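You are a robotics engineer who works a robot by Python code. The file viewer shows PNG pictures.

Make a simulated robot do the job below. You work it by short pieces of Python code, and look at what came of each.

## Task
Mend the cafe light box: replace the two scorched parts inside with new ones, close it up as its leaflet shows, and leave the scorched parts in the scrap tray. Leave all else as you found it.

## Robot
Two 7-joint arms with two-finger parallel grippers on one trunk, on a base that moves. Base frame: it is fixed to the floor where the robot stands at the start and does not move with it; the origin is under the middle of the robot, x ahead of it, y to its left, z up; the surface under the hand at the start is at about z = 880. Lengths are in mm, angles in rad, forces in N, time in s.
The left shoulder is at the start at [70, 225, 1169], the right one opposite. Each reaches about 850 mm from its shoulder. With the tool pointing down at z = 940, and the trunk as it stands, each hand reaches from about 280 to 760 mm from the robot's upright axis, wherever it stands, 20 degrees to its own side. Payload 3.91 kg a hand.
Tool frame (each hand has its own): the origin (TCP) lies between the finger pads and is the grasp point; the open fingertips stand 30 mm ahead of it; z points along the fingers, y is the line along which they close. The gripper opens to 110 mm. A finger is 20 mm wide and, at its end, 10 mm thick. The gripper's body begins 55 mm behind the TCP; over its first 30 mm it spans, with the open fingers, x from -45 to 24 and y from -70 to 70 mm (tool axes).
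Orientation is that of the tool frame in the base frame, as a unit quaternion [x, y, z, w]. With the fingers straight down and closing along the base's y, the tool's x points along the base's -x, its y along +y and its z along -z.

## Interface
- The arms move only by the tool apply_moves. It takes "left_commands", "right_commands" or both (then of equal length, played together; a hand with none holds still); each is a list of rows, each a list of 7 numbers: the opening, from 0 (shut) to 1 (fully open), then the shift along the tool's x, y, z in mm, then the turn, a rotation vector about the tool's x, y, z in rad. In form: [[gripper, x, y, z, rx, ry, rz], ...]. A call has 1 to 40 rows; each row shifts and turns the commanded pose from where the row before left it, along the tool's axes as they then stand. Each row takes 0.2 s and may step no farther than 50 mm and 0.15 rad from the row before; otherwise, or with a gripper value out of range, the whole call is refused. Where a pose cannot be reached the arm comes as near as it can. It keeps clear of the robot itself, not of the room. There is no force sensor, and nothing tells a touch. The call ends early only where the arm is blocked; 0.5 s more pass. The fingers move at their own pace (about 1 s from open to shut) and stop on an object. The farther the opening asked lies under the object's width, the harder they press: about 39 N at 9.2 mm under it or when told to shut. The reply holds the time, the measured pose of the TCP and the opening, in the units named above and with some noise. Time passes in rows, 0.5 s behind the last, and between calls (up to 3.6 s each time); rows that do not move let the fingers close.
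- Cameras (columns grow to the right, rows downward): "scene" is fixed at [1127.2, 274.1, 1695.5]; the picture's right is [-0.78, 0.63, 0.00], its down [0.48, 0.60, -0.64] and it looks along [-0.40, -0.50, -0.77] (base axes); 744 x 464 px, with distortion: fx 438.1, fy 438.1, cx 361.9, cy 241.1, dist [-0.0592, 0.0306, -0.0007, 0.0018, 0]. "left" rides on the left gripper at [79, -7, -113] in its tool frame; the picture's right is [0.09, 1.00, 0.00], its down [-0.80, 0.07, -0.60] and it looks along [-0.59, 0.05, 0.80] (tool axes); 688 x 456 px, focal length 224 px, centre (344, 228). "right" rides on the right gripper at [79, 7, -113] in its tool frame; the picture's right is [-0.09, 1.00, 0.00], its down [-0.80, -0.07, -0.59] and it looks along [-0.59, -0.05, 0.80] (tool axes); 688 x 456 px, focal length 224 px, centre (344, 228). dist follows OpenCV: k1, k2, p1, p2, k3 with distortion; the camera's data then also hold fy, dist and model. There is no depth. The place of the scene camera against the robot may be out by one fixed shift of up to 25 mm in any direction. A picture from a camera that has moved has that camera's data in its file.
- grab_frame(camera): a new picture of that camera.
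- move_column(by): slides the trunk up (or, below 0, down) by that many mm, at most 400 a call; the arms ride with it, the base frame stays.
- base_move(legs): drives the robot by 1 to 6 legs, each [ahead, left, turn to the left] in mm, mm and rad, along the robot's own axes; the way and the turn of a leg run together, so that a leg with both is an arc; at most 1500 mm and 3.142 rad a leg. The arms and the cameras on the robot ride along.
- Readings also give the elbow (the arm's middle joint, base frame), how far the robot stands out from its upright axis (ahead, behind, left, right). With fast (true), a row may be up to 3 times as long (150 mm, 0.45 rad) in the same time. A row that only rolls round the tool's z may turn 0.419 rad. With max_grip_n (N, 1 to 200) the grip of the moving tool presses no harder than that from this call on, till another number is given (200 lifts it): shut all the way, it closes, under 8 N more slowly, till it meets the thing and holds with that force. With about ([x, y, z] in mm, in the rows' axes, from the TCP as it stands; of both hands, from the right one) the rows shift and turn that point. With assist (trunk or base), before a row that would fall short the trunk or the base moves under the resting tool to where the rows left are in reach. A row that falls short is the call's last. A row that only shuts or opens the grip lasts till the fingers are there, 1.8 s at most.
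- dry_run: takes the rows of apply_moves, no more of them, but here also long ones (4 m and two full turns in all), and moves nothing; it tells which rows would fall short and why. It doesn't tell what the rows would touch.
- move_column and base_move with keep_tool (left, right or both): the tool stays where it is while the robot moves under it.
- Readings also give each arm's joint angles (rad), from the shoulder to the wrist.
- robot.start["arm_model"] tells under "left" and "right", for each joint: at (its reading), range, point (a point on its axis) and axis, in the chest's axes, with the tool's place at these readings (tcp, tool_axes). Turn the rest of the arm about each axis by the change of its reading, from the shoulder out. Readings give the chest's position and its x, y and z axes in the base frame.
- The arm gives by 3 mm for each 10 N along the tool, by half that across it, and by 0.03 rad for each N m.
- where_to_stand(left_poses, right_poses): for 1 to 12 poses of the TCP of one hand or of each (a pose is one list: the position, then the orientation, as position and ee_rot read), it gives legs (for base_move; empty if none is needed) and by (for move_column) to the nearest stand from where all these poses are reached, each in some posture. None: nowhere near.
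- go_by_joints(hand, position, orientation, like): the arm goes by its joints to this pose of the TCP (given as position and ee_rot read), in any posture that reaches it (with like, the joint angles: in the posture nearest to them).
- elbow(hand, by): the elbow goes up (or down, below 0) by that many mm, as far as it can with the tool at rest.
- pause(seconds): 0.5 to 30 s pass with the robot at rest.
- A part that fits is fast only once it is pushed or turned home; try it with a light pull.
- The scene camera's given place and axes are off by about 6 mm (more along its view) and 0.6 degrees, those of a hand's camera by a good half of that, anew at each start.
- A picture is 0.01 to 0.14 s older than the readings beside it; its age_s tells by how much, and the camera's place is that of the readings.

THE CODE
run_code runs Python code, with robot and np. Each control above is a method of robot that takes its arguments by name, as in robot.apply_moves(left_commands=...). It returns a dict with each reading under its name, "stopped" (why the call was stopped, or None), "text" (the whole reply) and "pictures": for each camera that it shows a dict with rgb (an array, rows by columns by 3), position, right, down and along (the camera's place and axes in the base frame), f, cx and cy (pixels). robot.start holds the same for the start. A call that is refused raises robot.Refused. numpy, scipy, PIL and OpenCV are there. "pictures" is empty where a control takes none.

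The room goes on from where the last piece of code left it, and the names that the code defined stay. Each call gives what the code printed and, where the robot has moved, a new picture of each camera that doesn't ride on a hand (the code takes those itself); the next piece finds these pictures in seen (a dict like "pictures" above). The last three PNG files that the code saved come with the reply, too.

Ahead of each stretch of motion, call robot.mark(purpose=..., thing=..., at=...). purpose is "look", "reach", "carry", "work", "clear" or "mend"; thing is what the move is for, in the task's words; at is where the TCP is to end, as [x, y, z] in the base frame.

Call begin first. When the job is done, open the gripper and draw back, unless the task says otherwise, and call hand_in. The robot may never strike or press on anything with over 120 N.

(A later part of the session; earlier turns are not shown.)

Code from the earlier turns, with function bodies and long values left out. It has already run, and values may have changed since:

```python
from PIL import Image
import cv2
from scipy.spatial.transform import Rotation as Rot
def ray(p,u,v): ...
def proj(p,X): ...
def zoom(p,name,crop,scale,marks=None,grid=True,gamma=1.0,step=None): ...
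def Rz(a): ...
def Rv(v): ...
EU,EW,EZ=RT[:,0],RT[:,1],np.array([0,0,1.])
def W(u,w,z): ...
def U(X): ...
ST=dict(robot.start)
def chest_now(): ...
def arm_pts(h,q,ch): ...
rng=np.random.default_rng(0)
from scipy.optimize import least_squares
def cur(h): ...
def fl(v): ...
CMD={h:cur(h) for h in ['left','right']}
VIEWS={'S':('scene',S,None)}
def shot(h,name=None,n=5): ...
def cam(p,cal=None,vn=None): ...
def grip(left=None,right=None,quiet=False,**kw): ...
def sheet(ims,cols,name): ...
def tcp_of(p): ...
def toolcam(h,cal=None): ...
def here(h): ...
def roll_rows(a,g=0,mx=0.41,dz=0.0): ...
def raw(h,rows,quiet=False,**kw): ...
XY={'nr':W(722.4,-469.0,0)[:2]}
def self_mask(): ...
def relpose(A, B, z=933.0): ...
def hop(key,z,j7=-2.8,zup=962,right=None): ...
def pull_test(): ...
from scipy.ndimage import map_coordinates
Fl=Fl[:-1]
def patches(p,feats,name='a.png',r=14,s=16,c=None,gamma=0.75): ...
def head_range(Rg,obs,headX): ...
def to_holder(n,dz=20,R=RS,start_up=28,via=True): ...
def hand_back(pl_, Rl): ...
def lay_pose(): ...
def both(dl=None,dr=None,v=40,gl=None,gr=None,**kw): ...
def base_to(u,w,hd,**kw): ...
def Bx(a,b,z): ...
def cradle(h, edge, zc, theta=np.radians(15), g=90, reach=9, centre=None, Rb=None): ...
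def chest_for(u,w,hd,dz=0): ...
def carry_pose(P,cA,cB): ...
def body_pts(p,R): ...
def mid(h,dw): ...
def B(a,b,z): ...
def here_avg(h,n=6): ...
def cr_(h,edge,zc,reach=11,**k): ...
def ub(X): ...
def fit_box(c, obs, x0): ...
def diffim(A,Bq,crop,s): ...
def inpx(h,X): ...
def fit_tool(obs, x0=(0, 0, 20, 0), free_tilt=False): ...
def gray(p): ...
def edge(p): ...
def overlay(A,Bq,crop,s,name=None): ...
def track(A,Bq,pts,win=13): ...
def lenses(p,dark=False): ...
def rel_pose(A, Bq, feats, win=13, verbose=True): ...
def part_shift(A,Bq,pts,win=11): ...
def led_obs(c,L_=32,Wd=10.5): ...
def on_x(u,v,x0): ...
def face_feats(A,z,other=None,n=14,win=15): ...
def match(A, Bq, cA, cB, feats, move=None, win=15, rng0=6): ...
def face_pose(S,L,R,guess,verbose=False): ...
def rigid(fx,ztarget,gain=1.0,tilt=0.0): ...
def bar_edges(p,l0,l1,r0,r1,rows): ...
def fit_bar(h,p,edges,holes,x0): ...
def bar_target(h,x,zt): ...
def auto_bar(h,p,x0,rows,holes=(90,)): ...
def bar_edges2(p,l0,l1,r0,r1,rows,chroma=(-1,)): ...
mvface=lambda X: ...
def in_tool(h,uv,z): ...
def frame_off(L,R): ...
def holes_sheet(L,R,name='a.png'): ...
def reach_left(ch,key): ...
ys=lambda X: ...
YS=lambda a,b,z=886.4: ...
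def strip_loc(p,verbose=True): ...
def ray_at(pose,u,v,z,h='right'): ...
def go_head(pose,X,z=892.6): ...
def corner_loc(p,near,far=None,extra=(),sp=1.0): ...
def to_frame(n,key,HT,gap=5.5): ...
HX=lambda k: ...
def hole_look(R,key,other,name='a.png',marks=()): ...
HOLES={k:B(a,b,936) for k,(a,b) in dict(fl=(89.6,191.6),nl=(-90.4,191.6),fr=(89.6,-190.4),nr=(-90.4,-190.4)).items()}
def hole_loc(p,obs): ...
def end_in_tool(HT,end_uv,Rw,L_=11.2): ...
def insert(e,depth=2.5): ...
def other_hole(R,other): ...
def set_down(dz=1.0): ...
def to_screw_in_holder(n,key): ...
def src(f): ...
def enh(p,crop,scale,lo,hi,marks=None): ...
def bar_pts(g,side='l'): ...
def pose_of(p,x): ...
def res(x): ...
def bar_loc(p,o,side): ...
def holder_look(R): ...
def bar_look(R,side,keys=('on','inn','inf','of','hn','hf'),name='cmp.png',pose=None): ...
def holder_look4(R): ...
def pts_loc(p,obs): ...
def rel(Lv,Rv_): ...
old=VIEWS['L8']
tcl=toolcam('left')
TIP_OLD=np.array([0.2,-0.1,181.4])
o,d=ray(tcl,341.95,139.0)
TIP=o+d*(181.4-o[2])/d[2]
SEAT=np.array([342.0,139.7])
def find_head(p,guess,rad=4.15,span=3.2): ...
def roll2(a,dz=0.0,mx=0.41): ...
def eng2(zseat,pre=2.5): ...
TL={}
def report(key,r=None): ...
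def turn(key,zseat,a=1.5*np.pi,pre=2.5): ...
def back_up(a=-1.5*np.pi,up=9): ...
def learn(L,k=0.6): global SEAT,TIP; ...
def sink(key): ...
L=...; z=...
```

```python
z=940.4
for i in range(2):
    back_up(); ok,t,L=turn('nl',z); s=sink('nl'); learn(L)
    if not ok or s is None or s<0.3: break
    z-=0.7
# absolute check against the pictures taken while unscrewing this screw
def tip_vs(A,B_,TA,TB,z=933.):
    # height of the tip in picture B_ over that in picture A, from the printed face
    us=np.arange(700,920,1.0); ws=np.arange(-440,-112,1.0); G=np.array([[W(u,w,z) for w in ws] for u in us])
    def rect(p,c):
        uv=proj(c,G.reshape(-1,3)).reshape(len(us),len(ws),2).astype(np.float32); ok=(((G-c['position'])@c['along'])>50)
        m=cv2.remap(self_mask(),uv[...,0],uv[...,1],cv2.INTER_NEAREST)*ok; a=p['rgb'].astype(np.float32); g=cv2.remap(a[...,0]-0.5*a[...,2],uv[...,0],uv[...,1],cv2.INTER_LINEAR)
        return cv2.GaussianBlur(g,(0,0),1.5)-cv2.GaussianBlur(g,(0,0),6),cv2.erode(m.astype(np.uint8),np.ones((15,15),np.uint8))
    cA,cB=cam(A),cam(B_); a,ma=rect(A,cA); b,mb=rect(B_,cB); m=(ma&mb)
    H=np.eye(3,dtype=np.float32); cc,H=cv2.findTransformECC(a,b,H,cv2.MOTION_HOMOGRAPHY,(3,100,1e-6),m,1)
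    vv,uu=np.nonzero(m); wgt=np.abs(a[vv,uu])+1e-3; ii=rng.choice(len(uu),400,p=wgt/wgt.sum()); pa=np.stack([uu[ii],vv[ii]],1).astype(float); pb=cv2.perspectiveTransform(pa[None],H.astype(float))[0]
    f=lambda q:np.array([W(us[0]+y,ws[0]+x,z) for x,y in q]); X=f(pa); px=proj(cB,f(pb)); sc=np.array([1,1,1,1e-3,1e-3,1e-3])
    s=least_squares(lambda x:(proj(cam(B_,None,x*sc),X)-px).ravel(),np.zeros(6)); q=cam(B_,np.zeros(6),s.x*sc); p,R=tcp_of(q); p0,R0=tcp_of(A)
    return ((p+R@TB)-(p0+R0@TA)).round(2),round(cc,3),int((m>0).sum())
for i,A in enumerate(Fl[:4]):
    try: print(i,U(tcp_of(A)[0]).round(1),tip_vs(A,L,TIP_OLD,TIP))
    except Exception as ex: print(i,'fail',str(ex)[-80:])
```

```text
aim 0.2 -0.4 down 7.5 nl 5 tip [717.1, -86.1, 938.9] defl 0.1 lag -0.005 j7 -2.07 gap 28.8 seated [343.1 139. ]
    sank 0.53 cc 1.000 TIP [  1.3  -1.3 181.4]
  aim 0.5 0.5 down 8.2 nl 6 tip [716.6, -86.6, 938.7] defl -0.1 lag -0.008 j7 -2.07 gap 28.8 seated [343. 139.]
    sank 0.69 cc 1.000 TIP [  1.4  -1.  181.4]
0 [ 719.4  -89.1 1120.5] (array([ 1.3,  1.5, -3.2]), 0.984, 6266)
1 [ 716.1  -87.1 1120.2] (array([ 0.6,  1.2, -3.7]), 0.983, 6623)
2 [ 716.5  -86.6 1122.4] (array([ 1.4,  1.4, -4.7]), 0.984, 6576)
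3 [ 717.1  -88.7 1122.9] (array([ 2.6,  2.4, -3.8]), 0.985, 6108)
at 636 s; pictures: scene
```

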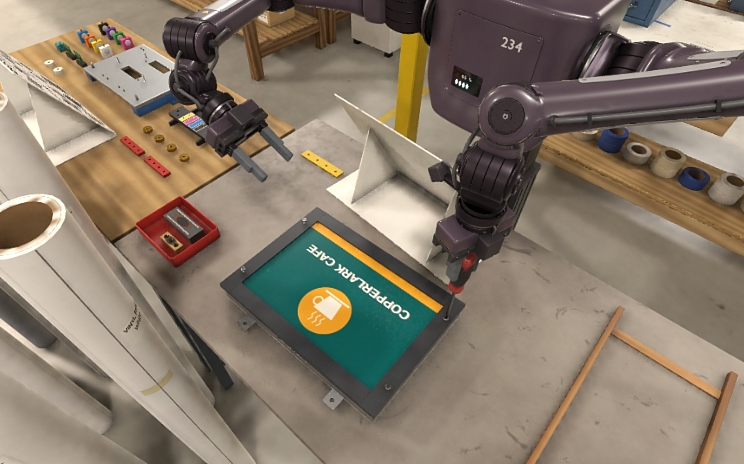

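```python
def lagnow(n=6):
    v=[];zs=[]
    for _ in range(n):
        p,R=here('left'); v.append(Rot.from_matrix(CMD['left'][1].T@R).as_rotvec()[2]); zs.append((p+R@TIP)[2])
    return np.mean(v),np.std(v),np.mean(zs),np.std(zs)
print(lagnow(), 'cmd tip z',(CMD['left'][0]+CMD['left'][1]@TIP)[2])
def eng3(zseat,pre=3.0,sag=1.0):
    L=shot('left',None,6); p,R=CMD['left']; tz=(p+R@TIP)[2]-sag; h=tz-(zseat+2.5)
    c,s=find_head(L,proj(tcl,TIP+[0,0,h]),span=3.6)
    if s<4: zoom(L,'a.png',(325,120,361,156),20,[c],step=5); raise RuntimeError(f'head unclear {s}')
    o,d=ray(tcl,*c); X=o+d*(TIP[2]+h-o[2])/d[2]; dx,dy=(X-TIP)[:2]; dz=tz-(zseat-pre); a=max(h-2.5,0)
    print('  aim %.1f %.1f down %.1f'%(dx,dy,dz),end=' ')
    return [[0,float(dx),float(dy),float(a),0,0,0],[0,0,0,float((dz-a)/2),0,0,0],[0,0,0,float((dz-a)/2),0,0,0]]
def step_rows(a):
    n=int(np.ceil(abs(a)/0.27)); rows=[]
    for _ in range(n):
        s=TIP-Rz(a/n)@TIP; rows.append([0,float(s[0]),float(s[1]),a/n/(2*np.pi)*0.9,0,0,a/n])
    return rows
HS=[]
def step(a,pre_rows=()):
    r=raw('left',list(pre_rows)+step_rows(a),quiet=True); L=shot('left',None,6); HS.append(L)
    lg=lagnow(); c2,s2=find_head(L,SEAT,span=2.5)
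    print('lag %.3f (%.3f) z %.1f (%.1f) cmd %.1f j7 %.2f gap %.1f'%(*lg,(CMD['left'][0]+CMD['left'][1]@TIP)[2],ST['left_joint angles'][6],ST['left_finger_gap']),c2)
    return lg[0]
back_up()
lg=step(np.pi/2,eng3(939.0)); done=np.pi/2
while lg>-0.016 and done<1.5*np.pi-0.01 and abs(ST['left_finger_gap']-28.8)<0.4:
    lg=step(np.pi/4); done+=np.pi/4
print(done)
sheet([zoom(v,None,(314,128,374,260),5,step=10,gamma=0.7) for v in HS[-5:]],5,'a.png')
```

```text
(np.float64(-0.007672132538459276), np.float64(8.673617379884035e-19), np.float64(938.6794979466613), np.float64(0.0)) cmd tip z 938.8152179305353
  aim 0.3 0.1 down 10.8 lag -0.001 (0.000) z 938.0 (0.0) cmd 936.8 j7 1.07 gap 28.8 [343.  138.2]
lag -0.000 (0.000) z 938.1 (0.0) cmd 936.7 j7 0.29 gap 28.8 [342.7 138.4]
lag -0.006 (0.000) z 938.5 (0.0) cmd 936.6 j7 -0.48 gap 28.8 [343.  138.3]
lag -0.001 (0.000) z 938.2 (0.0) cmd 936.4 j7 -1.28 gap 28.8 [342.4 138.9]
lag -0.003 (0.000) z 937.0 (0.0) cmd 936.3 j7 -2.07 gap 28.8 [343.  139.1]
4.71238898038469
at 646 s; pictures: scene, a.png
```

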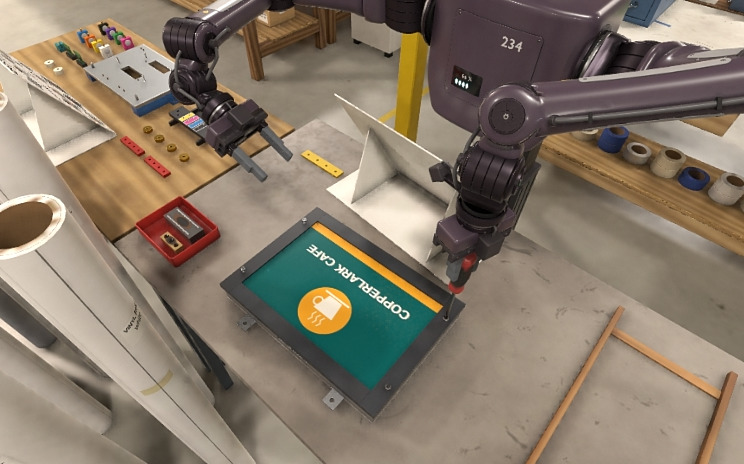

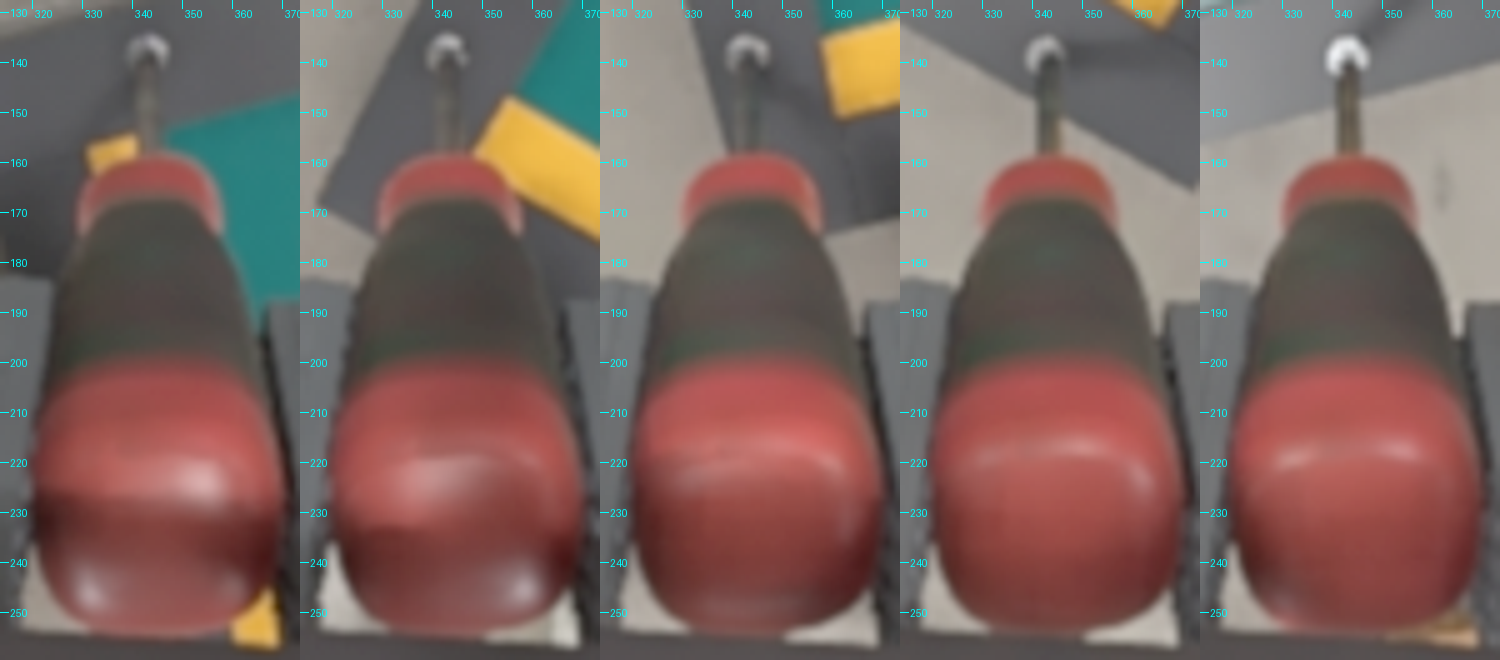

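```python
L=shot('left',None,10); TL['nl'].append(L); sink('nl')
F_=TL['nl']; print([round(float(-relpose(F_[0],f)[0][2]),2) for f in F_[1:]])
S=shot('scene',None,20); R=shot('right',None,20)
def crop_at(p,X,r,s): 
    u,v=proj(cam(p),X).round().astype(int); return zoom(p,None,(u-r,v-r,u+r,v+r),s,gamma=0.7,step=5)
X=np.r_[XY['nl'],938]
sheet([crop_at(VIEWS['S'],X,12,18),crop_at(S,X,12,18),crop_at(R,X,12,18),crop_at(VIEWS['S'],np.r_[XY['fl'],938],12,18),crop_at(S,np.r_[XY['fl'],938],12,18),crop_at(R,np.r_[XY['fl'],938],12,18)],3,'a.png')
```

```text
sank 0.40 cc 1.000 TIP [  1.4  -1.  181.4]
[0.56, 1.08, 2.1, 2.61, 3.58, 3.6]
at 646 s; pictures: a.png
```

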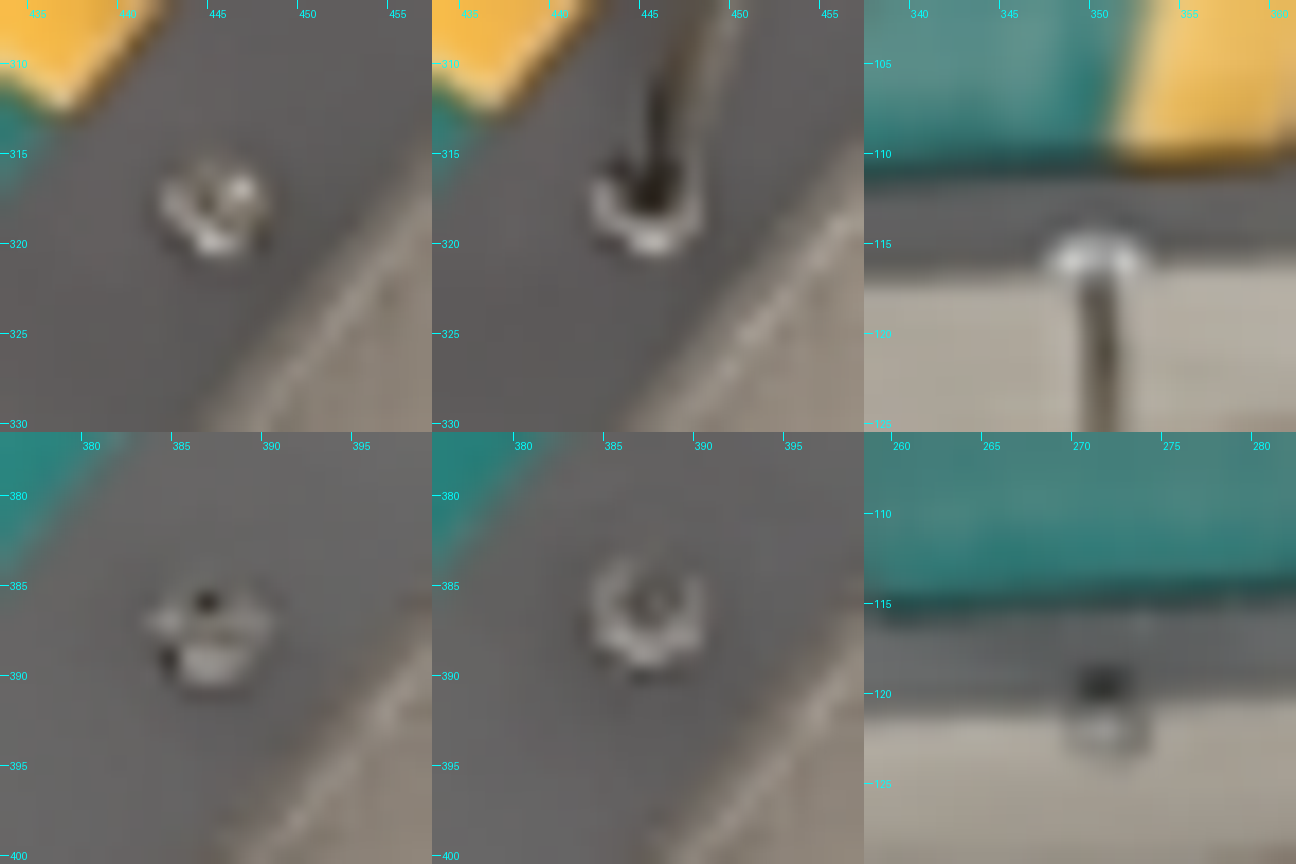

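```python
def hp(p):
    a=p['rgb'].astype(np.float32); return cv2.GaussianBlur(a,(0,0),0.9)-cv2.GaussianBlur(a,(0,0),5)
def dense_pts(A):
    cA=cam(A); vv,uu=np.mgrid[8:448,8:680]; sm=cv2.erode(self_mask(),np.ones((13,13),np.uint8))[8:448,8:680]>0
    d=cA['along'][None,None]+((uu-cA['cx'])/cA['f'])[...,None]*cA['right']+((vv-cA['cy'])/cA['f'])[...,None]*cA['down']
    hit=lambda z:cA['position']+d*((z-cA['position'][2])/np.minimum(d[...,2],-1e-3))[...,None]
    c=np.mean([HOLES[k] for k in HOLES],0); a=(HOLES['fl']-HOLES['nl']); a/=np.linalg.norm(a); b=np.cross(EZ,a)
    X6,X3,X0=hit(936),hit(933),hit(881); ab=lambda X:(np.abs((X-c)@a),np.abs((X-c)@b))
    A6,B6=ab(X6); face=(A6<108)&(B6<167); frame=(A6<147)&(B6<207)&~face
    X=np.where(face[...,None],X3,X6); ok=(face|frame)&sm&(d[...,2]<-0.15)
    ok&=~((np.abs(uu-343)<34)&(vv>125))
    g=hp(A); gm=np.sqrt((cv2.Sobel(g,cv2.CV_32F,1,0)**2+cv2.Sobel(g,cv2.CV_32F,0,1)**2).sum(2))[8:448,8:680]
    ok&=gm>25
    return X[ok],g[8:448,8:680][ok]
def rel2(A,B_,T=None,rp=3.0):
    T=TIP if T is None else T
    X,va=dense_pts(A); gB=hp(B_); pA,RA=tcp_of(A); tA=pA+RA@T
    def f(x):
        R=Rv(x[3:]*1e-3)@RA; p=tA+x[:3]-R@T; uv=proj(tcl,(X-p)@R)
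        return np.r_[np.concatenate([map_coordinates(gB[...,k],[uv[:,1],uv[:,0]],order=1,mode='nearest')-va[:,k] for k in range(3)])/4,x[3:]/rp]
    x0=np.zeros(6); s=least_squares(f,x0,loss='soft_l1',diff_step=None,x_scale=[1,1,1,3,3,3],jac='3-point' if 0 else lambda x:np.stack([(f(x+e*0.15)-f(x-e*0.15))/0.3 for e in np.eye(6)],1),max_nfev=30)
    return s.x,np.sqrt(np.mean(s.fun**2))*4,len(X)
for f in F_[1:]:
    x,e_,n=rel2(F_[0],f); print(x.round(2).tolist(),round(e_,1),n)
for a_,f in zip(F_[:-1],F_[1:]):
    x,e_,n=rel2(a_,f); print('step',x.round(2).tolist(),round(e_,1),n)
Image.fromarray(L['rgb']).save('b.png')
```

```text
[0.06, 0.12, -0.61, 2.25, 6.62, -1.43] 1.5 16011
[0.29, 0.13, -1.37, -0.54, 0.96, -1.88] 1.2 16011
[0.28, 0.16, -2.18, -0.97, 4.0, -5.26] 1.4 16011
[0.69, 0.18, -2.86, -0.37, 1.89, 1.46] 1.5 16011
[0.55, 0.18, -3.64, -0.07, 4.28, -0.21] 1.6 16011
[0.59, 0.2, -4.29, 0.12, 1.49, -3.97] 1.6 16011
step [0.06, 0.12, -0.61, 2.25, 6.62, -1.43] 1.5 16011
step [0.24, 0.0, -0.75, -2.75, -5.53, -0.42] 1.1 15872
step [-0.0, 0.04, -0.8, -0.18, 2.96, -3.48] 1.7 16183
step [0.41, 0.02, -0.68, 0.56, -1.98, 6.77] 1.8 16009
step [-0.14, -0.01, -0.79, 0.43, 2.33, -1.57] 1.7 15910
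step [0.06, 0.01, -0.68, 0.38, -2.87, -3.76] 1.4 15892
at 646 s; pictures: b.png
```

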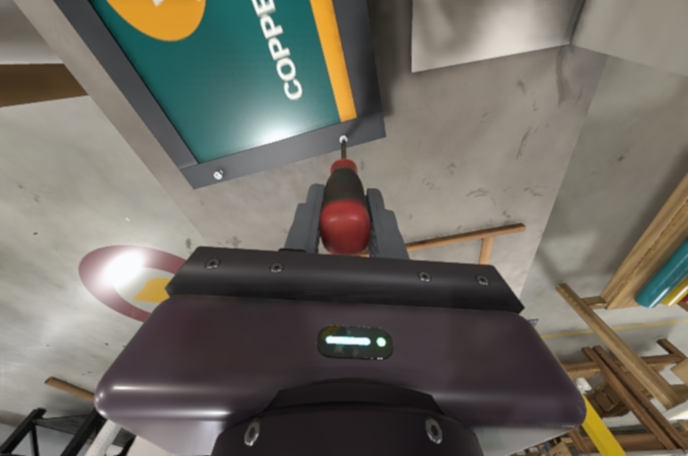

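```python
for nm in ('Fl','F'):
    S_=globals()[nm]; print(nm)
    for a_,f in zip(S_[:-1],S_[1:]):
        dp=tcp_of(f)[0]-tcp_of(a_)[0]; dr=np.linalg.norm(Rot.from_matrix(tcp_of(f)[1].T@tcp_of(a_)[1]).as_rotvec())
        if np.linalg.norm(dp)>12 or dr>0.1: print('  skip',U(tcp_of(a_)[0]).round(1),U(tcp_of(f)[0]).round(1),round(dr,2)); continue
        x,e_,n=rel2(a_,f,TIP_OLD); print('  ',U(tcp_of(f)[0]).round(1),x.round(2).tolist(),round(e_,1),n)
```

```text
Fl
   [ 716.1  -87.1 1120.2] [-0.07, 0.04, 0.74, 1.67, -9.32, 3.31] 2.2 20768
   [ 716.5  -86.6 1122.4] [-0.02, 0.0, 0.84, -2.75, 1.68, -3.56] 2.3 20992
   [ 717.1  -88.7 1122.9] [0.03, 0.02, 0.69, 3.84, 4.44, -6.15] 2.3 20764
   [ 717.6  -88.3 1124.1] [-0.07, 0.02, 0.94, 3.08, -2.17, 4.63] 2.5 20490
   [ 717.3  -86.  1125.4] [0.24, 0.35, 1.19, -8.62, -2.59, 1.06] 2.5 20596
   [ 717.9  -86.2 1123.9] [0.45, -0.34, 0.18, -6.91, 0.54, 3.17] 2.6 20734
F
Traceback (most recent call last):
  File "code261", line 4, in <module>
    dp=tcp_of(f)[0]-tcp_of(a_)[0]; dr=np.linalg.norm(Rot.from_matrix(tcp_of(f)[1].T@tcp_of(a_)[1]).as_rotvec())
       ~~~~~~^^^
  File "code23", line 7, in tcp_of
    a,B=NOM[p['cam']]; Bw=np.array([p['right'],p['down'],p['along']],float).T; R=Rot.from_matrix(Bw@B.T).as_matrix(); return np.array(p['position'])-R@a,R
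            ~^^^^^^^
TypeError: tuple indices must be integers or slices, not str
at 646 s; pictures: none, as the robot has not moved
```

```python
back_up(); HS=[]
lg=step(np.pi/4,eng3(938.0)); done=np.pi/4
while lg>-0.014 and done<1.5*np.pi-0.01 and abs(ST['left_finger_gap']-28.8)<0.4:
    lg=step(np.pi/4); done+=np.pi/4
print(done)
if done>4.7: x,e_,n=rel2(TL['nl'][-1],HS[-1]); print(x.round(2).tolist())
sheet([zoom(v,None,(314,128,374,260),4.5,step=10,gamma=0.7) for v in HS[-6:]],6,'a.png')
```

```text
aim -2.4 1.0 down 9.3 lag -0.007 (0.000) z 939.8 (0.0) cmd 935.9 j7 1.83 gap 28.8 [343.  138.8]
lag -0.014 (0.000) z 937.5 (0.0) cmd 935.8 j7 1.07 gap 28.8 [343.  138.4]
lag -0.019 (0.000) z 938.1 (0.0) cmd 935.7 j7 0.30 gap 28.8 [343.  138.3]
2.356194490192345
at 653 s; pictures: scene, a.png
```

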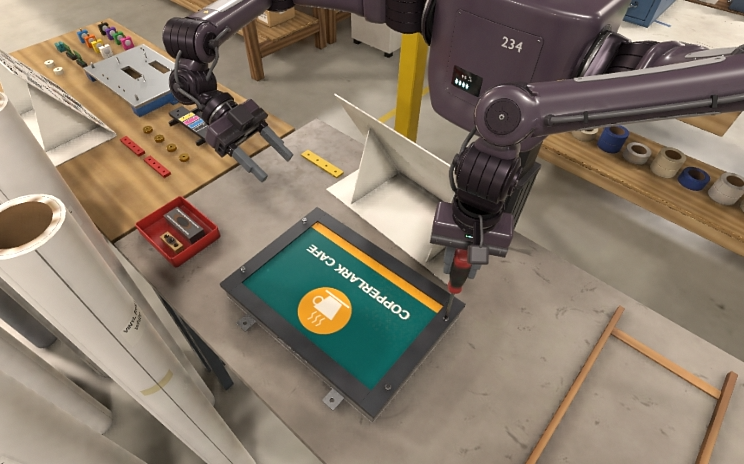

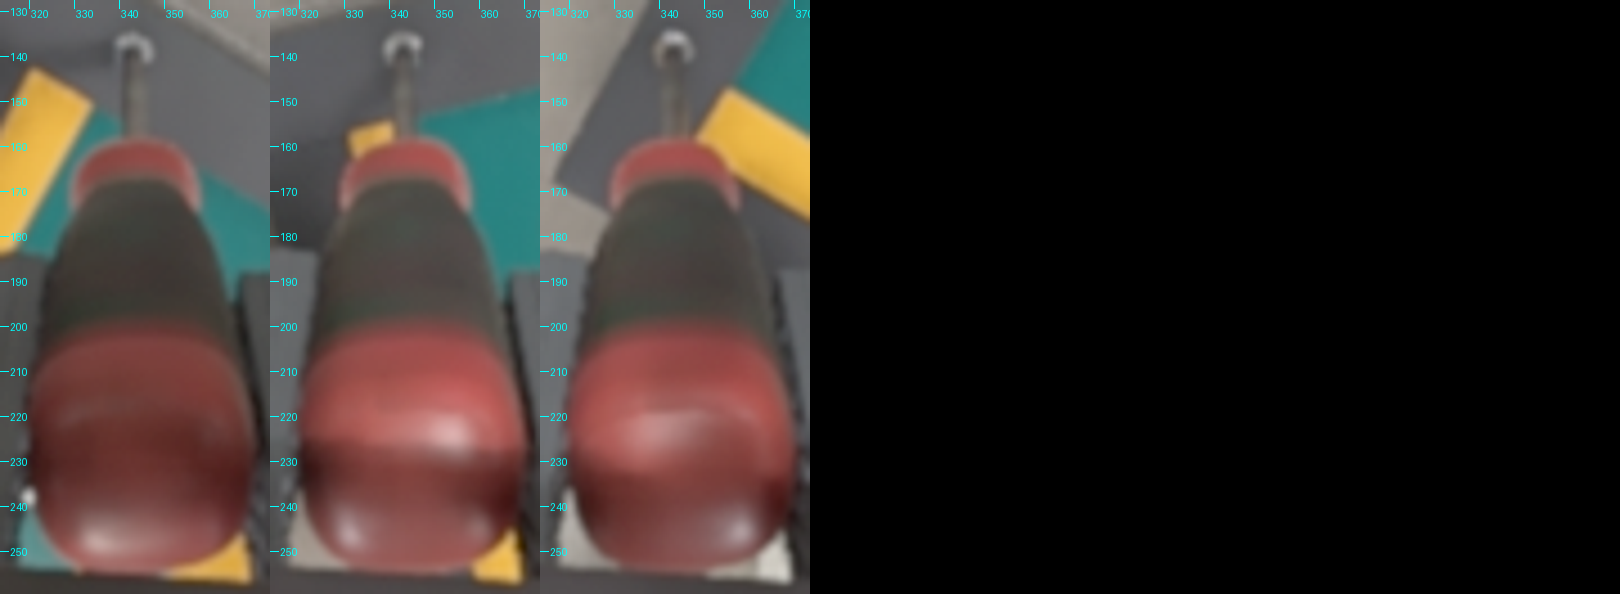

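```python
print(ST['left_joint angles'],ST.get('left_ee_rot'))
def lag2():
    a=Rot.from_matrix(CMD['left'][1].T@cur('left')[1]).as_rotvec()[2]; b=Rot.from_matrix(CMD['left'][1].T@here('left')[1]).as_rotvec()[2]
    c=Rot.from_matrix(CMD['left'][1].T@arm_pts('left',np.array(ST['left_joint angles']),chest_now())[2]).as_rotvec()[2]
    return round(a,4),round(b,4),round(c,4)
print(lag2())
lg=step(np.pi/8); print(lag2(),ST['left_joint angles'])
sheet([zoom(v,None,(314,128,374,260),6,step=10,gamma=0.7) for v in HS[-3:]],3,'a.png')
```

```text
[2.323, 0.637, -2.215, 2.143, -1.136, 0.421, 0.3] [0.948, 0.317, -0.005, -0.005]
(np.float64(-0.0197), np.float64(-0.0191), np.float64(-0.019))
lag -0.017 (0.000) z 938.2 (0.0) cmd 935.6 j7 -0.11 gap 28.8 [343.  138.2]
(np.float64(-0.0177), np.float64(-0.0173), np.float64(-0.0177)) [2.304, 0.653, -2.194, 2.14, -1.159, 0.414, -0.106]
at 654 s; pictures: scene, a.png
```

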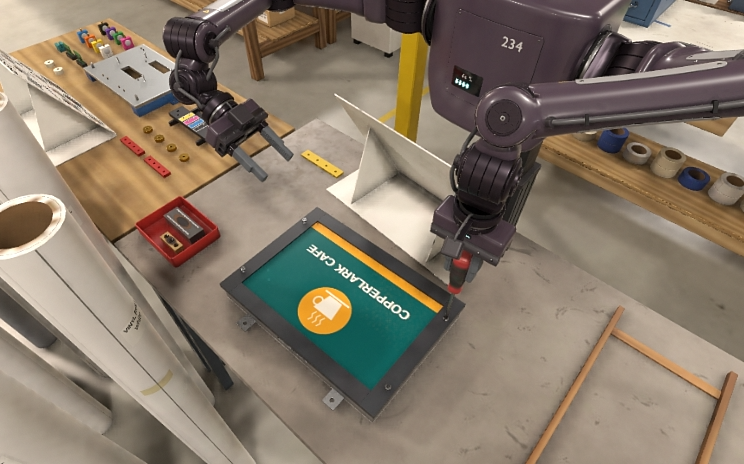

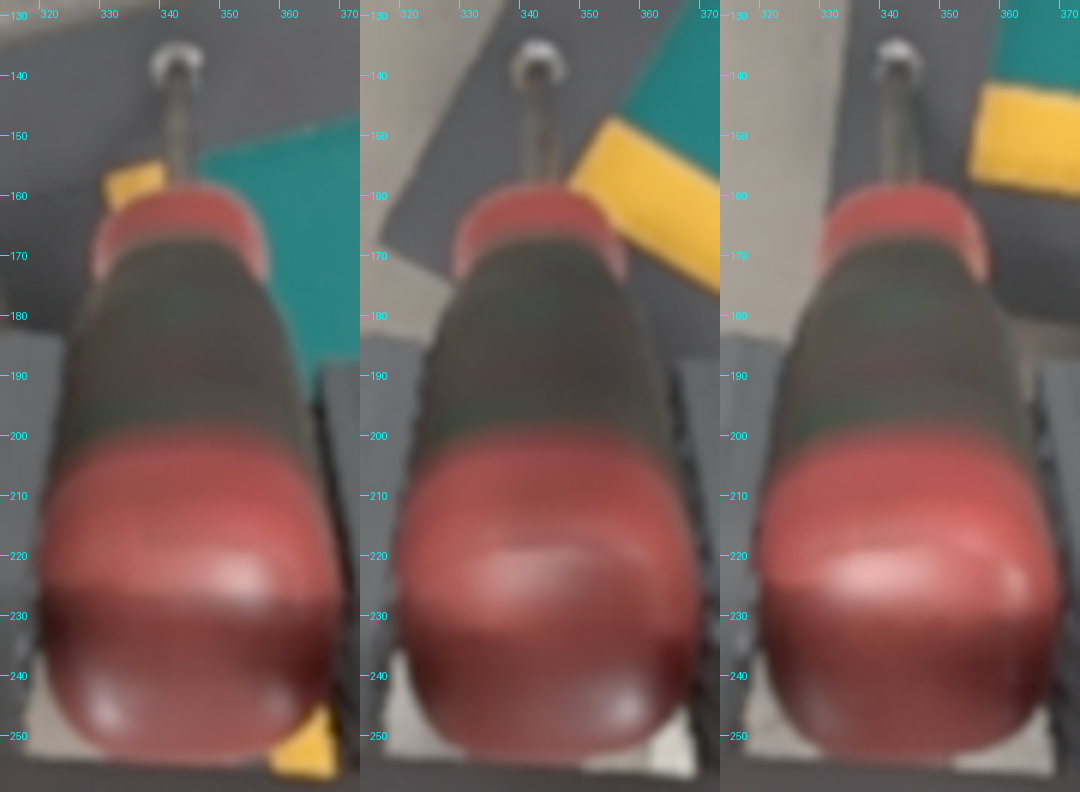

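```python
def hp2(p,s):
    a=p['rgb'].astype(np.float32); return cv2.GaussianBlur(a,(0,0),s)-cv2.GaussianBlur(a,(0,0),max(4,2.5*s))
def rel3(A,B_,T=None,tilt=None):
    T=TIP if T is None else T
    X,_=dense_pts(A); pA,RA=tcp_of(A); pB,RB_=tcp_of(B_); tA=pA+RA@T; tB=pB+RB_@T
    uvA=proj(tcl,(X-pA)@RA); uvB=proj(tcl,(X-pB)@RB_); sm=cv2.erode(self_mask(),np.ones((17,17),np.uint8))
    ok=(uvB[:,0]>10)&(uvB[:,0]<677)&(uvB[:,1]>10)&(uvB[:,1]<445); ok[ok]=sm[uvB[ok,1].round().astype(int),uvB[ok,0].round().astype(int)]>0
    ok&=~((np.abs(uvB[:,0]-343)<36)&(uvB[:,1]>123)); X=X[ok]; uvA=uvA[ok]
    dT=(X-pA)@RA-tcl['position']; x=np.zeros(8)
    for sg in (2.5,0.9):
        gA,gB=hp2(A,sg),hp2(B_,sg); va=np.stack([map_coordinates(gA[...,k],[uvA[:,1],uvA[:,0]],order=1) for k in range(3)],1)
        def f(x):
            R0=Rv(np.r_[x[6:],0]*1e-3)@RA; o=tA-R0@T+R0@tcl['position']; d=dT@R0.T; Y=o+d*((X[:,2]-o[2])/d[:,2])[:,None]
            R=Rv(x[3:6]*1e-3)@RB_; p=tB+x[:3]-R@T; uv=proj(tcl,(Y-p)@R)
            return np.r_[np.concatenate([map_coordinates(gB[...,k],[uv[:,1],uv[:,0]],order=1,mode='nearest')-va[:,k] for k in range(3)])/4,x[3:]/6]
        s=least_squares(f,x,loss='soft_l1',x_scale=[1,1,1,3,3,3,3,3],jac=lambda x:np.stack([(f(x+e*0.15)-f(x-e*0.15))/0.3 for e in np.eye(8)],1),max_nfev=25); x=s.x
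    return (tB+x[:3]-tA).round(2).tolist(),x[3:].round(1).tolist(),round(np.sqrt(np.mean(s.fun**2))*4,1),len(X)
for i,B_ in enumerate(HS): print(i,rel3(TL['nl'][-1],B_))
for i in range(3): print(i,i+1,rel3(HS[i],HS[i+1]))
print('old',rel3(Fl[0],HS[0]),rel3(Fl[1],HS[0]),rel3(Fl[0],HS[1]),rel3(Fl[0],HS[3]),sep='\n')
```

```text
0 ([-4.15, -3.12, 2.82], [433.6, -161.3, 118.7, 330.9, -174.1], np.float64(12.1), 1901)
1 ([3.41, 3.98, -12.41], [-89.0, -234.5, 77.0, -162.6, -195.3], np.float64(10.5), 8237)
2 ([0.08, 0.05, -1.11], [2.4, 3.6, -2.5, 5.4, 8.0], np.float64(10.3), 8864)
3 ([0.77, 1.12, 2.4], [22.2, 15.3, -9.9, 30.3, -10.0], np.float64(9.5), 7964)
0 1 ([0.84, 1.06, 4.2], [1.1, 93.7, -10.8, -5.6, 54.5], np.float64(5.3), 1416)
1 2 ([-0.24, 2.48, 5.81], [17.7, 10.0, -4.3, 11.6, -4.3], np.float64(7.2), 3858)
2 3 ([0.29, 0.06, 0.79], [1.8, -34.0, -0.0, -1.4, -32.4], np.float64(5.0), 14389)
old
([2.35, 0.54, 5.44], [3.3, -10.0, 2.1, 9.1, 2.9], np.float64(5.6), 572)
([2.22, -0.23, 0.41], [3.7, -6.4, 4.5, 35.7, 1.5], np.float64(5.0), 560)
([0.67, 0.04, -3.18], [-4.6, -0.3, 6.7, -3.3, 3.4], np.float64(3.8), 742)
([1.53, 2.31, -2.2], [7.2, 4.7, -6.2, 11.3, 3.0], np.float64(9.3), 18690)
at 654 s; pictures: none, as the robot has not moved
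```

```python
done=7*np.pi/8
for a in (np.pi/8,np.pi/4,np.pi/4):
    lg=step(a); done+=a
    if lg<-0.03 or abs(ST['left_finger_gap']-28.8)>0.4: break
print(done)
if done>4.7: x,e_,n=rel2(TL['nl'][-1],HS[-1]); print(x.round(2).tolist(),e_)
sheet([zoom(v,None,(314,128,374,260),6,step=10,gamma=0.7) for v in [TL['nl'][-1]]+HS[-3:]],4,'a.png')
```

```text
lag -0.025 (0.000) z 938.5 (0.0) cmd 935.6 j7 -0.48 gap 28.8 [343.  138.2]
lag -0.054 (0.000) z 937.6 (0.0) cmd 935.4 j7 -1.24 gap 31.6 [343.4 141.1]
3.9269908169872414
at 656 s; pictures: scene, a.png
```

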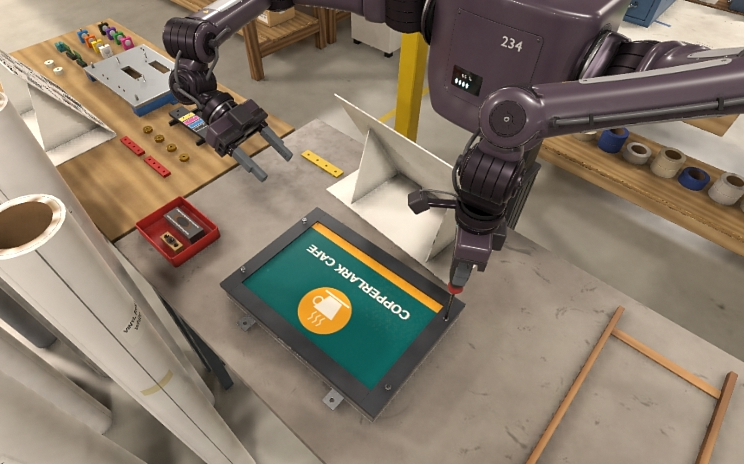

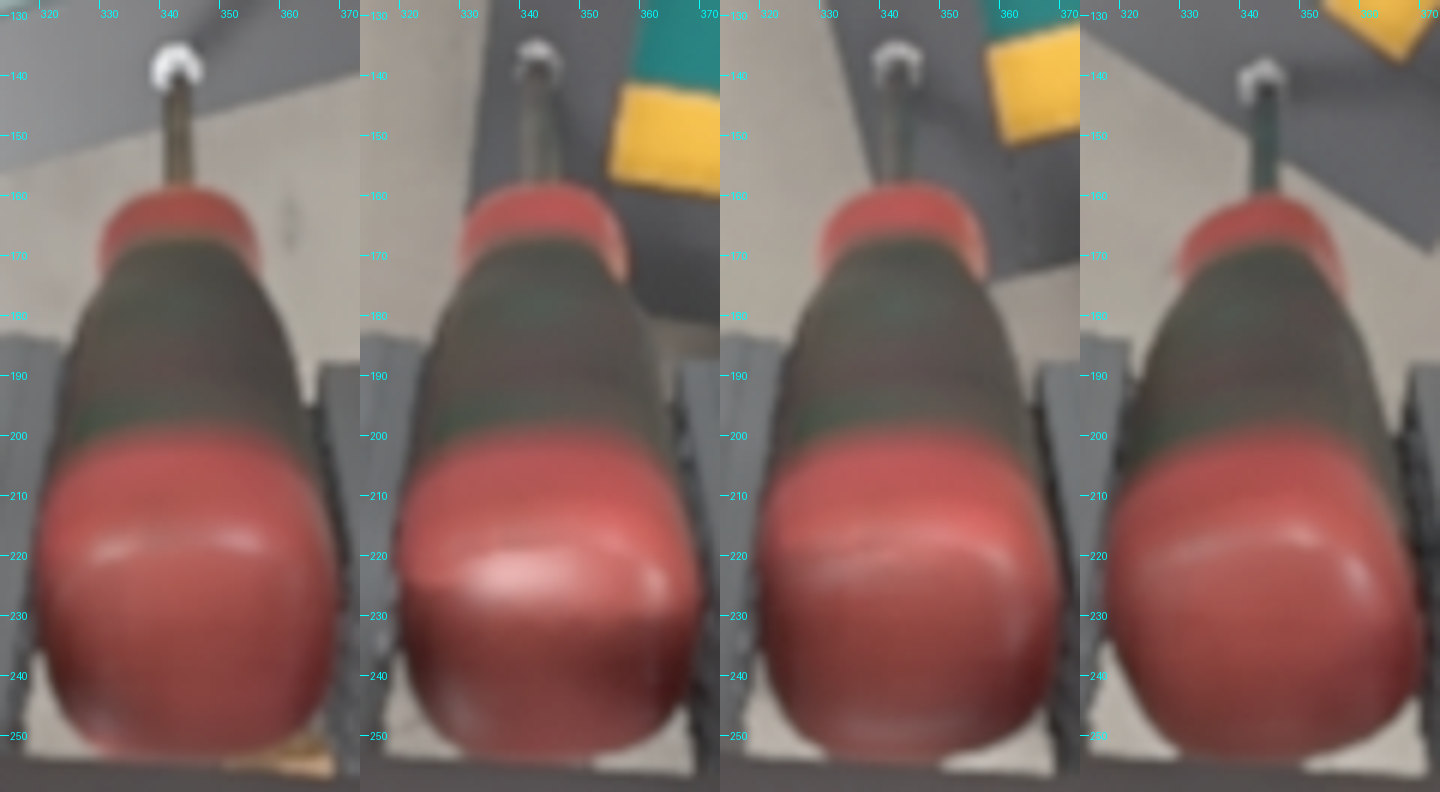

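```python
r=raw('left',[[0,-0.5,-0.2,-1.0,0,0,-0.05],[0,0,0,0,0,0,0],[0,-0.5,-0.2,0,0,0,-0.11],[0,0,0,0,0,0,-0.11],[0,0,0,0,0,0,-0.1]],max_grip_n=10)
L=shot('left',None,8); print(lagnow(1),find_head(L,(343.5,140.3),span=2.5))
sheet([zoom(v,None,(314,128,374,260),6,step=10,gamma=0.7) for v in [HS[-2],HS[-1],L]],3,'a.png')
```

```text
left at [ 716.3  -85.3 1118.7] off [-1.2 -1.5  0.9] rot [ 1.6  3.4 -0.5] read [ 2.6 -0.7  0.9] gap 30.8 q 2.31 0.67 -2.20 2.15 -1.15 0.40 -0.93 clear [138.  69.]
(np.float64(0.0005404476322901346), np.float64(0.0), np.float64(937.2862404399385), np.float64(0.0)) (array([345.2, 139.2]), np.float64(5.963029189078344))
at 657 s; pictures: scene, a.png
```

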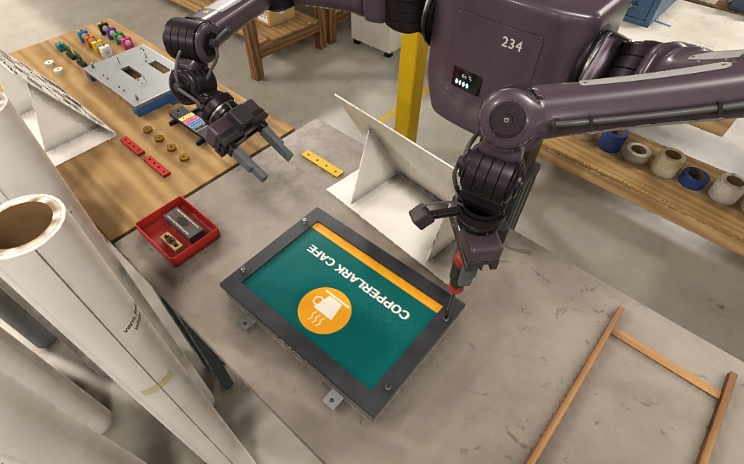

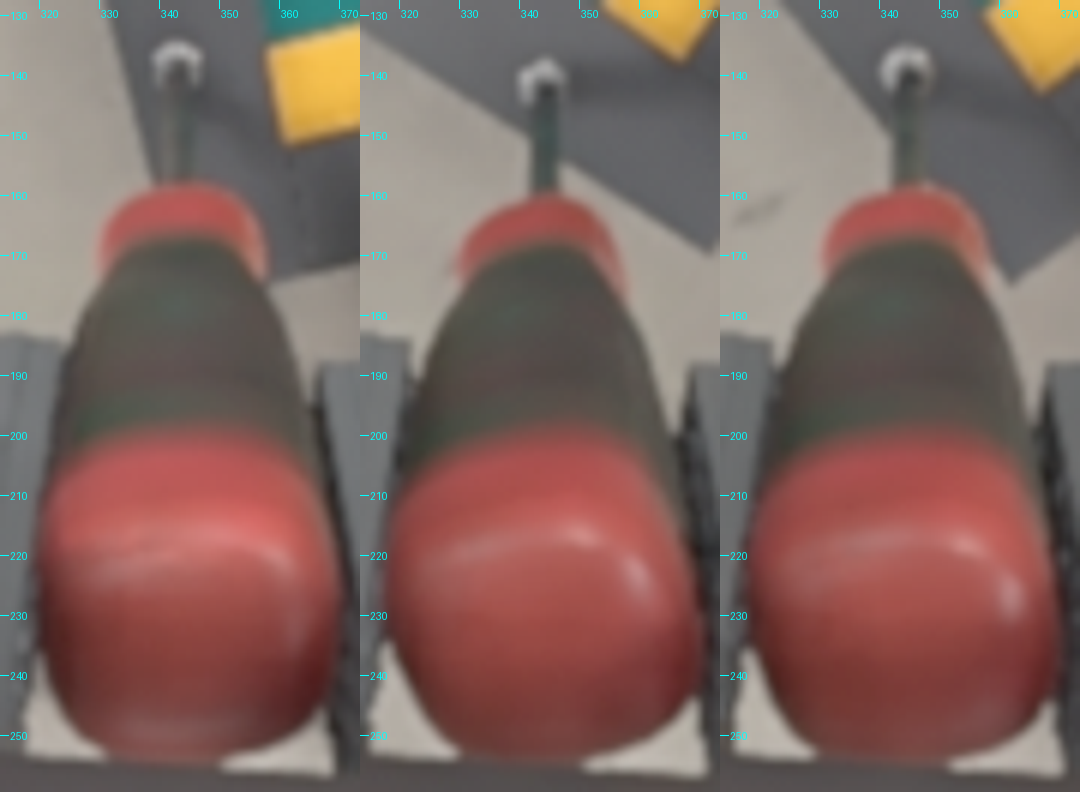

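```python
r=raw('left',[[0,0.5,0.7,0,0,0,-0.10],[0,0.5,0.7,0,0,0,-0.10]])
L=shot('left',None,8); print(lagnow(1),find_head(L,(343.5,140.3),span=2.5))
sheet([zoom(v,None,(314,128,374,260),6,step=10,gamma=0.7) for v in [TL['nl'][-1],HS[-2],L]],3,'a.png')
```

```text
left at [ 717.2  -86.6 1117. ] off [-0.1 -1.1 -0.8] rot [ 1.   2.5 -6.6] read [ 1.3 -0.8  0.5] gap 29.9 q 2.29 0.67 -2.18 2.15 -1.17 0.39 -0.74 clear [136.  71.]
(np.float64(0.006635297069749994), np.float64(0.0), np.float64(935.6113857760682), np.float64(0.0)) (array([343.4, 140.5]), np.float64(6.991272270591957))
at 658 s; pictures: scene, a.png
```

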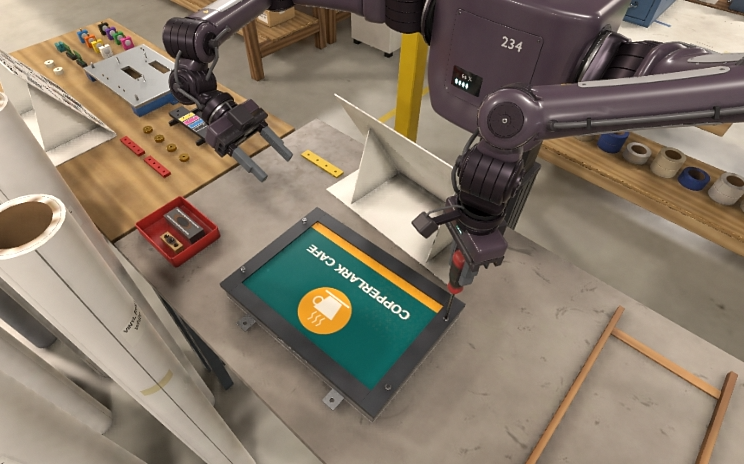

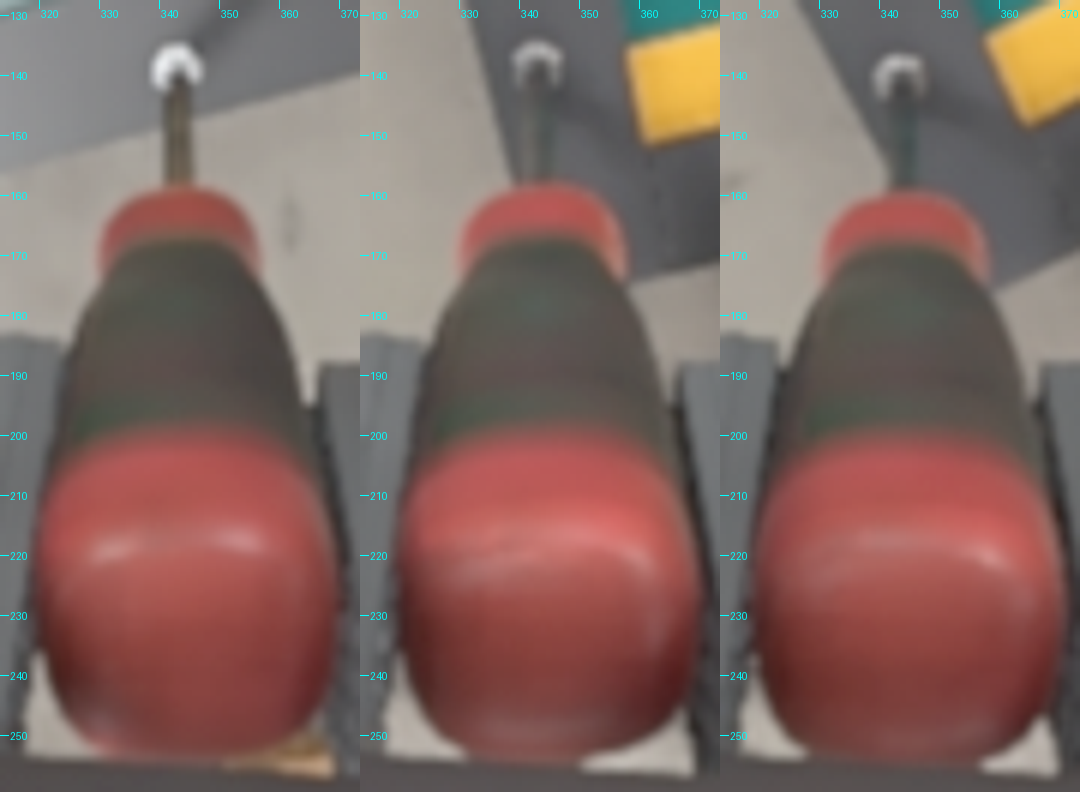

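```python
grip(left=0,max_grip_n=200)
L=shot('left',None,10); c,s=find_head(L,(343.5,140.3),span=2.5); print(c,s); HOME_NL=L
TZ=179.8
def set_tip(c):
    global TIP,SEAT
    SEAT=np.array(c,float); o,d=ray(tcl,SEAT[0],SEAT[1]-0.7); TIP=o+d*(TZ-o[2])/d[2]
def learn(L,k=0.6):
    c2,s2=find_head(L,SEAT,span=2.5)
    if np.linalg.norm(c2-SEAT)<1.2: set_tip(SEAT+k*(c2-SEAT))
set_tip(c); print(TIP)
robot.mark(purpose='carry',thing='screwdriver',at=fl(np.r_[XY['fl'],952+TZ]))
r=hop('fl',952,2.6,964)
L=shot('left',None,10); m=proj(cam(L),np.r_[XY['fl'],945.5]); c,s=find_head(L,m); print(m,c,s)
zoom(L,'a.png',(323,118,365,162),20,[c,proj(tcl,TIP)],step=5)
```

```text
left at [ 717.1  -86.4 1117. ] off [-0.2 -0.9 -0.8] rot [ 0.7  2.5 -4.3] read [ 1.3 -0.9  0.5] gap 28.9 q 2.29 0.67 -2.18 2.15 -1.17 0.39 -0.73 clear [137.  72.]
[343.4 140.3] 7.378841512229599
[  0.3  -0.5 179.8]
left n=16 err [0. 0.] minclear [135.8  70.2]  1.93  0.41 -1.94  1.27 -1.45  0.38  2.44 elbow [ 662.   84. 1415.] clear arm 208 hand 228
every row is in reach
left at [ 898.1  -86.4 1131.1] off [ 1.  -2.1 -0.7] rot [ 3.9  1.1 -3.8] read [-0.1 -0.8 -0.2] gap 29.3 q 2.05 0.35 -2.15 1.31 -1.30 0.53 2.51 clear [211. 231.]
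tip [897.6 -86.2 951.3] [5.76, -0.524]
[344.5 137.9] [347.6 135. ] 1.6645650628363295
at 662 s; pictures: scene, a.png
```

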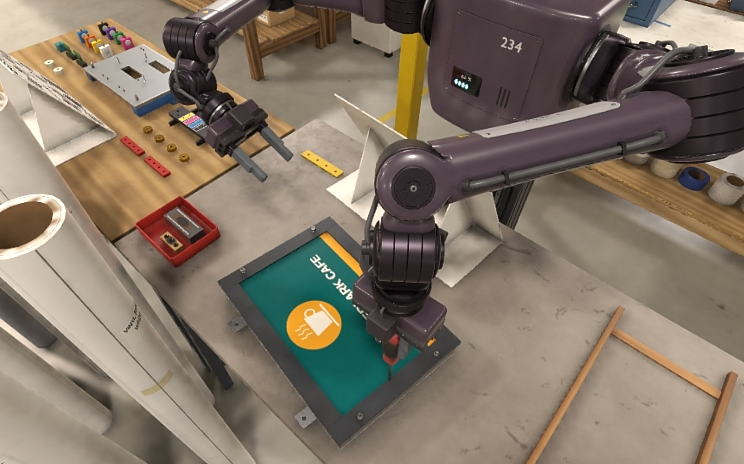

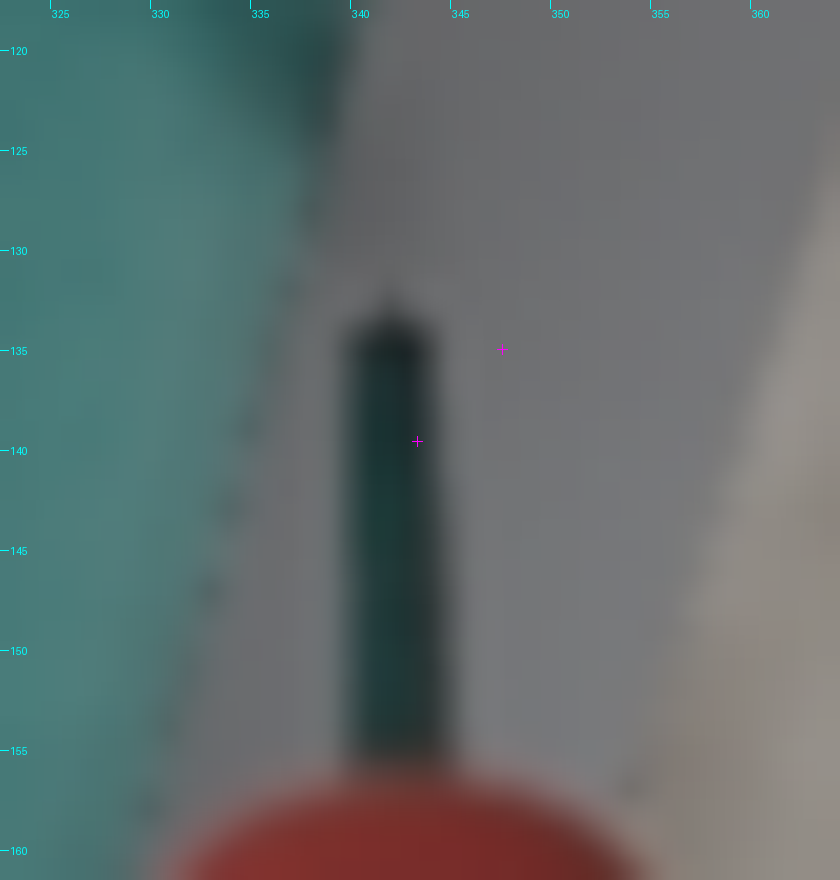

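```python
S=shot('scene','mis_S',12); L=shot('left','mis_L',10); R=shot('right','mis_R',10)
zoom(S,'a.png',(190,180,510,464),4.5,step=20)
Image.fromarray(L['rgb']).resize((1376,912),Image.BICUBIC).save('b.png')
Image.fromarray(R['rgb']).resize((1376,912),Image.BICUBIC).save('c.png')
print(r['text'])
```

```text
clock: 662.4
left_position: [899.1, 74.8, 1130.9]
left_ee_rot: [-0.11, 0.994, 0.001, -0.002]
left_finger_gap: 29.3
left_joint angles: [2.049, 0.354, -2.154, 1.311, -1.297, 0.529, 2.512]
left_elbow: [624.9, 183.6, 1444.8]
right_position: [852.6, -340.2, 1150.1]
right_ee_rot: [0.695, -0.515, -0.403, -0.298]
right_finger_gap: 60.7
right_joint angles: [1.487, 1.269, -1.485, 1.649, -1.173, 0.969, 0.466]
right_elbow: [616.4, -647.0, 1313.9]
left joints allow a turn about the tool's z of: [5.76, -0.524]
trunk travel left (down, up): [-817.0, 123.0]
robot x, y, heading: [354.8, -178.0, 0.173]
stands out: [633.0, 265.0, 393.0, 570.0]
chest position: [361.5, -180.9, 1322.7]
chest axes: [[0.9848, 0.1739, -0.0045], [-0.1739, 0.9848, 0.001], [0.0046, -0.0002, 1.0]]
at 662 s; pictures: a.png, b.png, c.png
```

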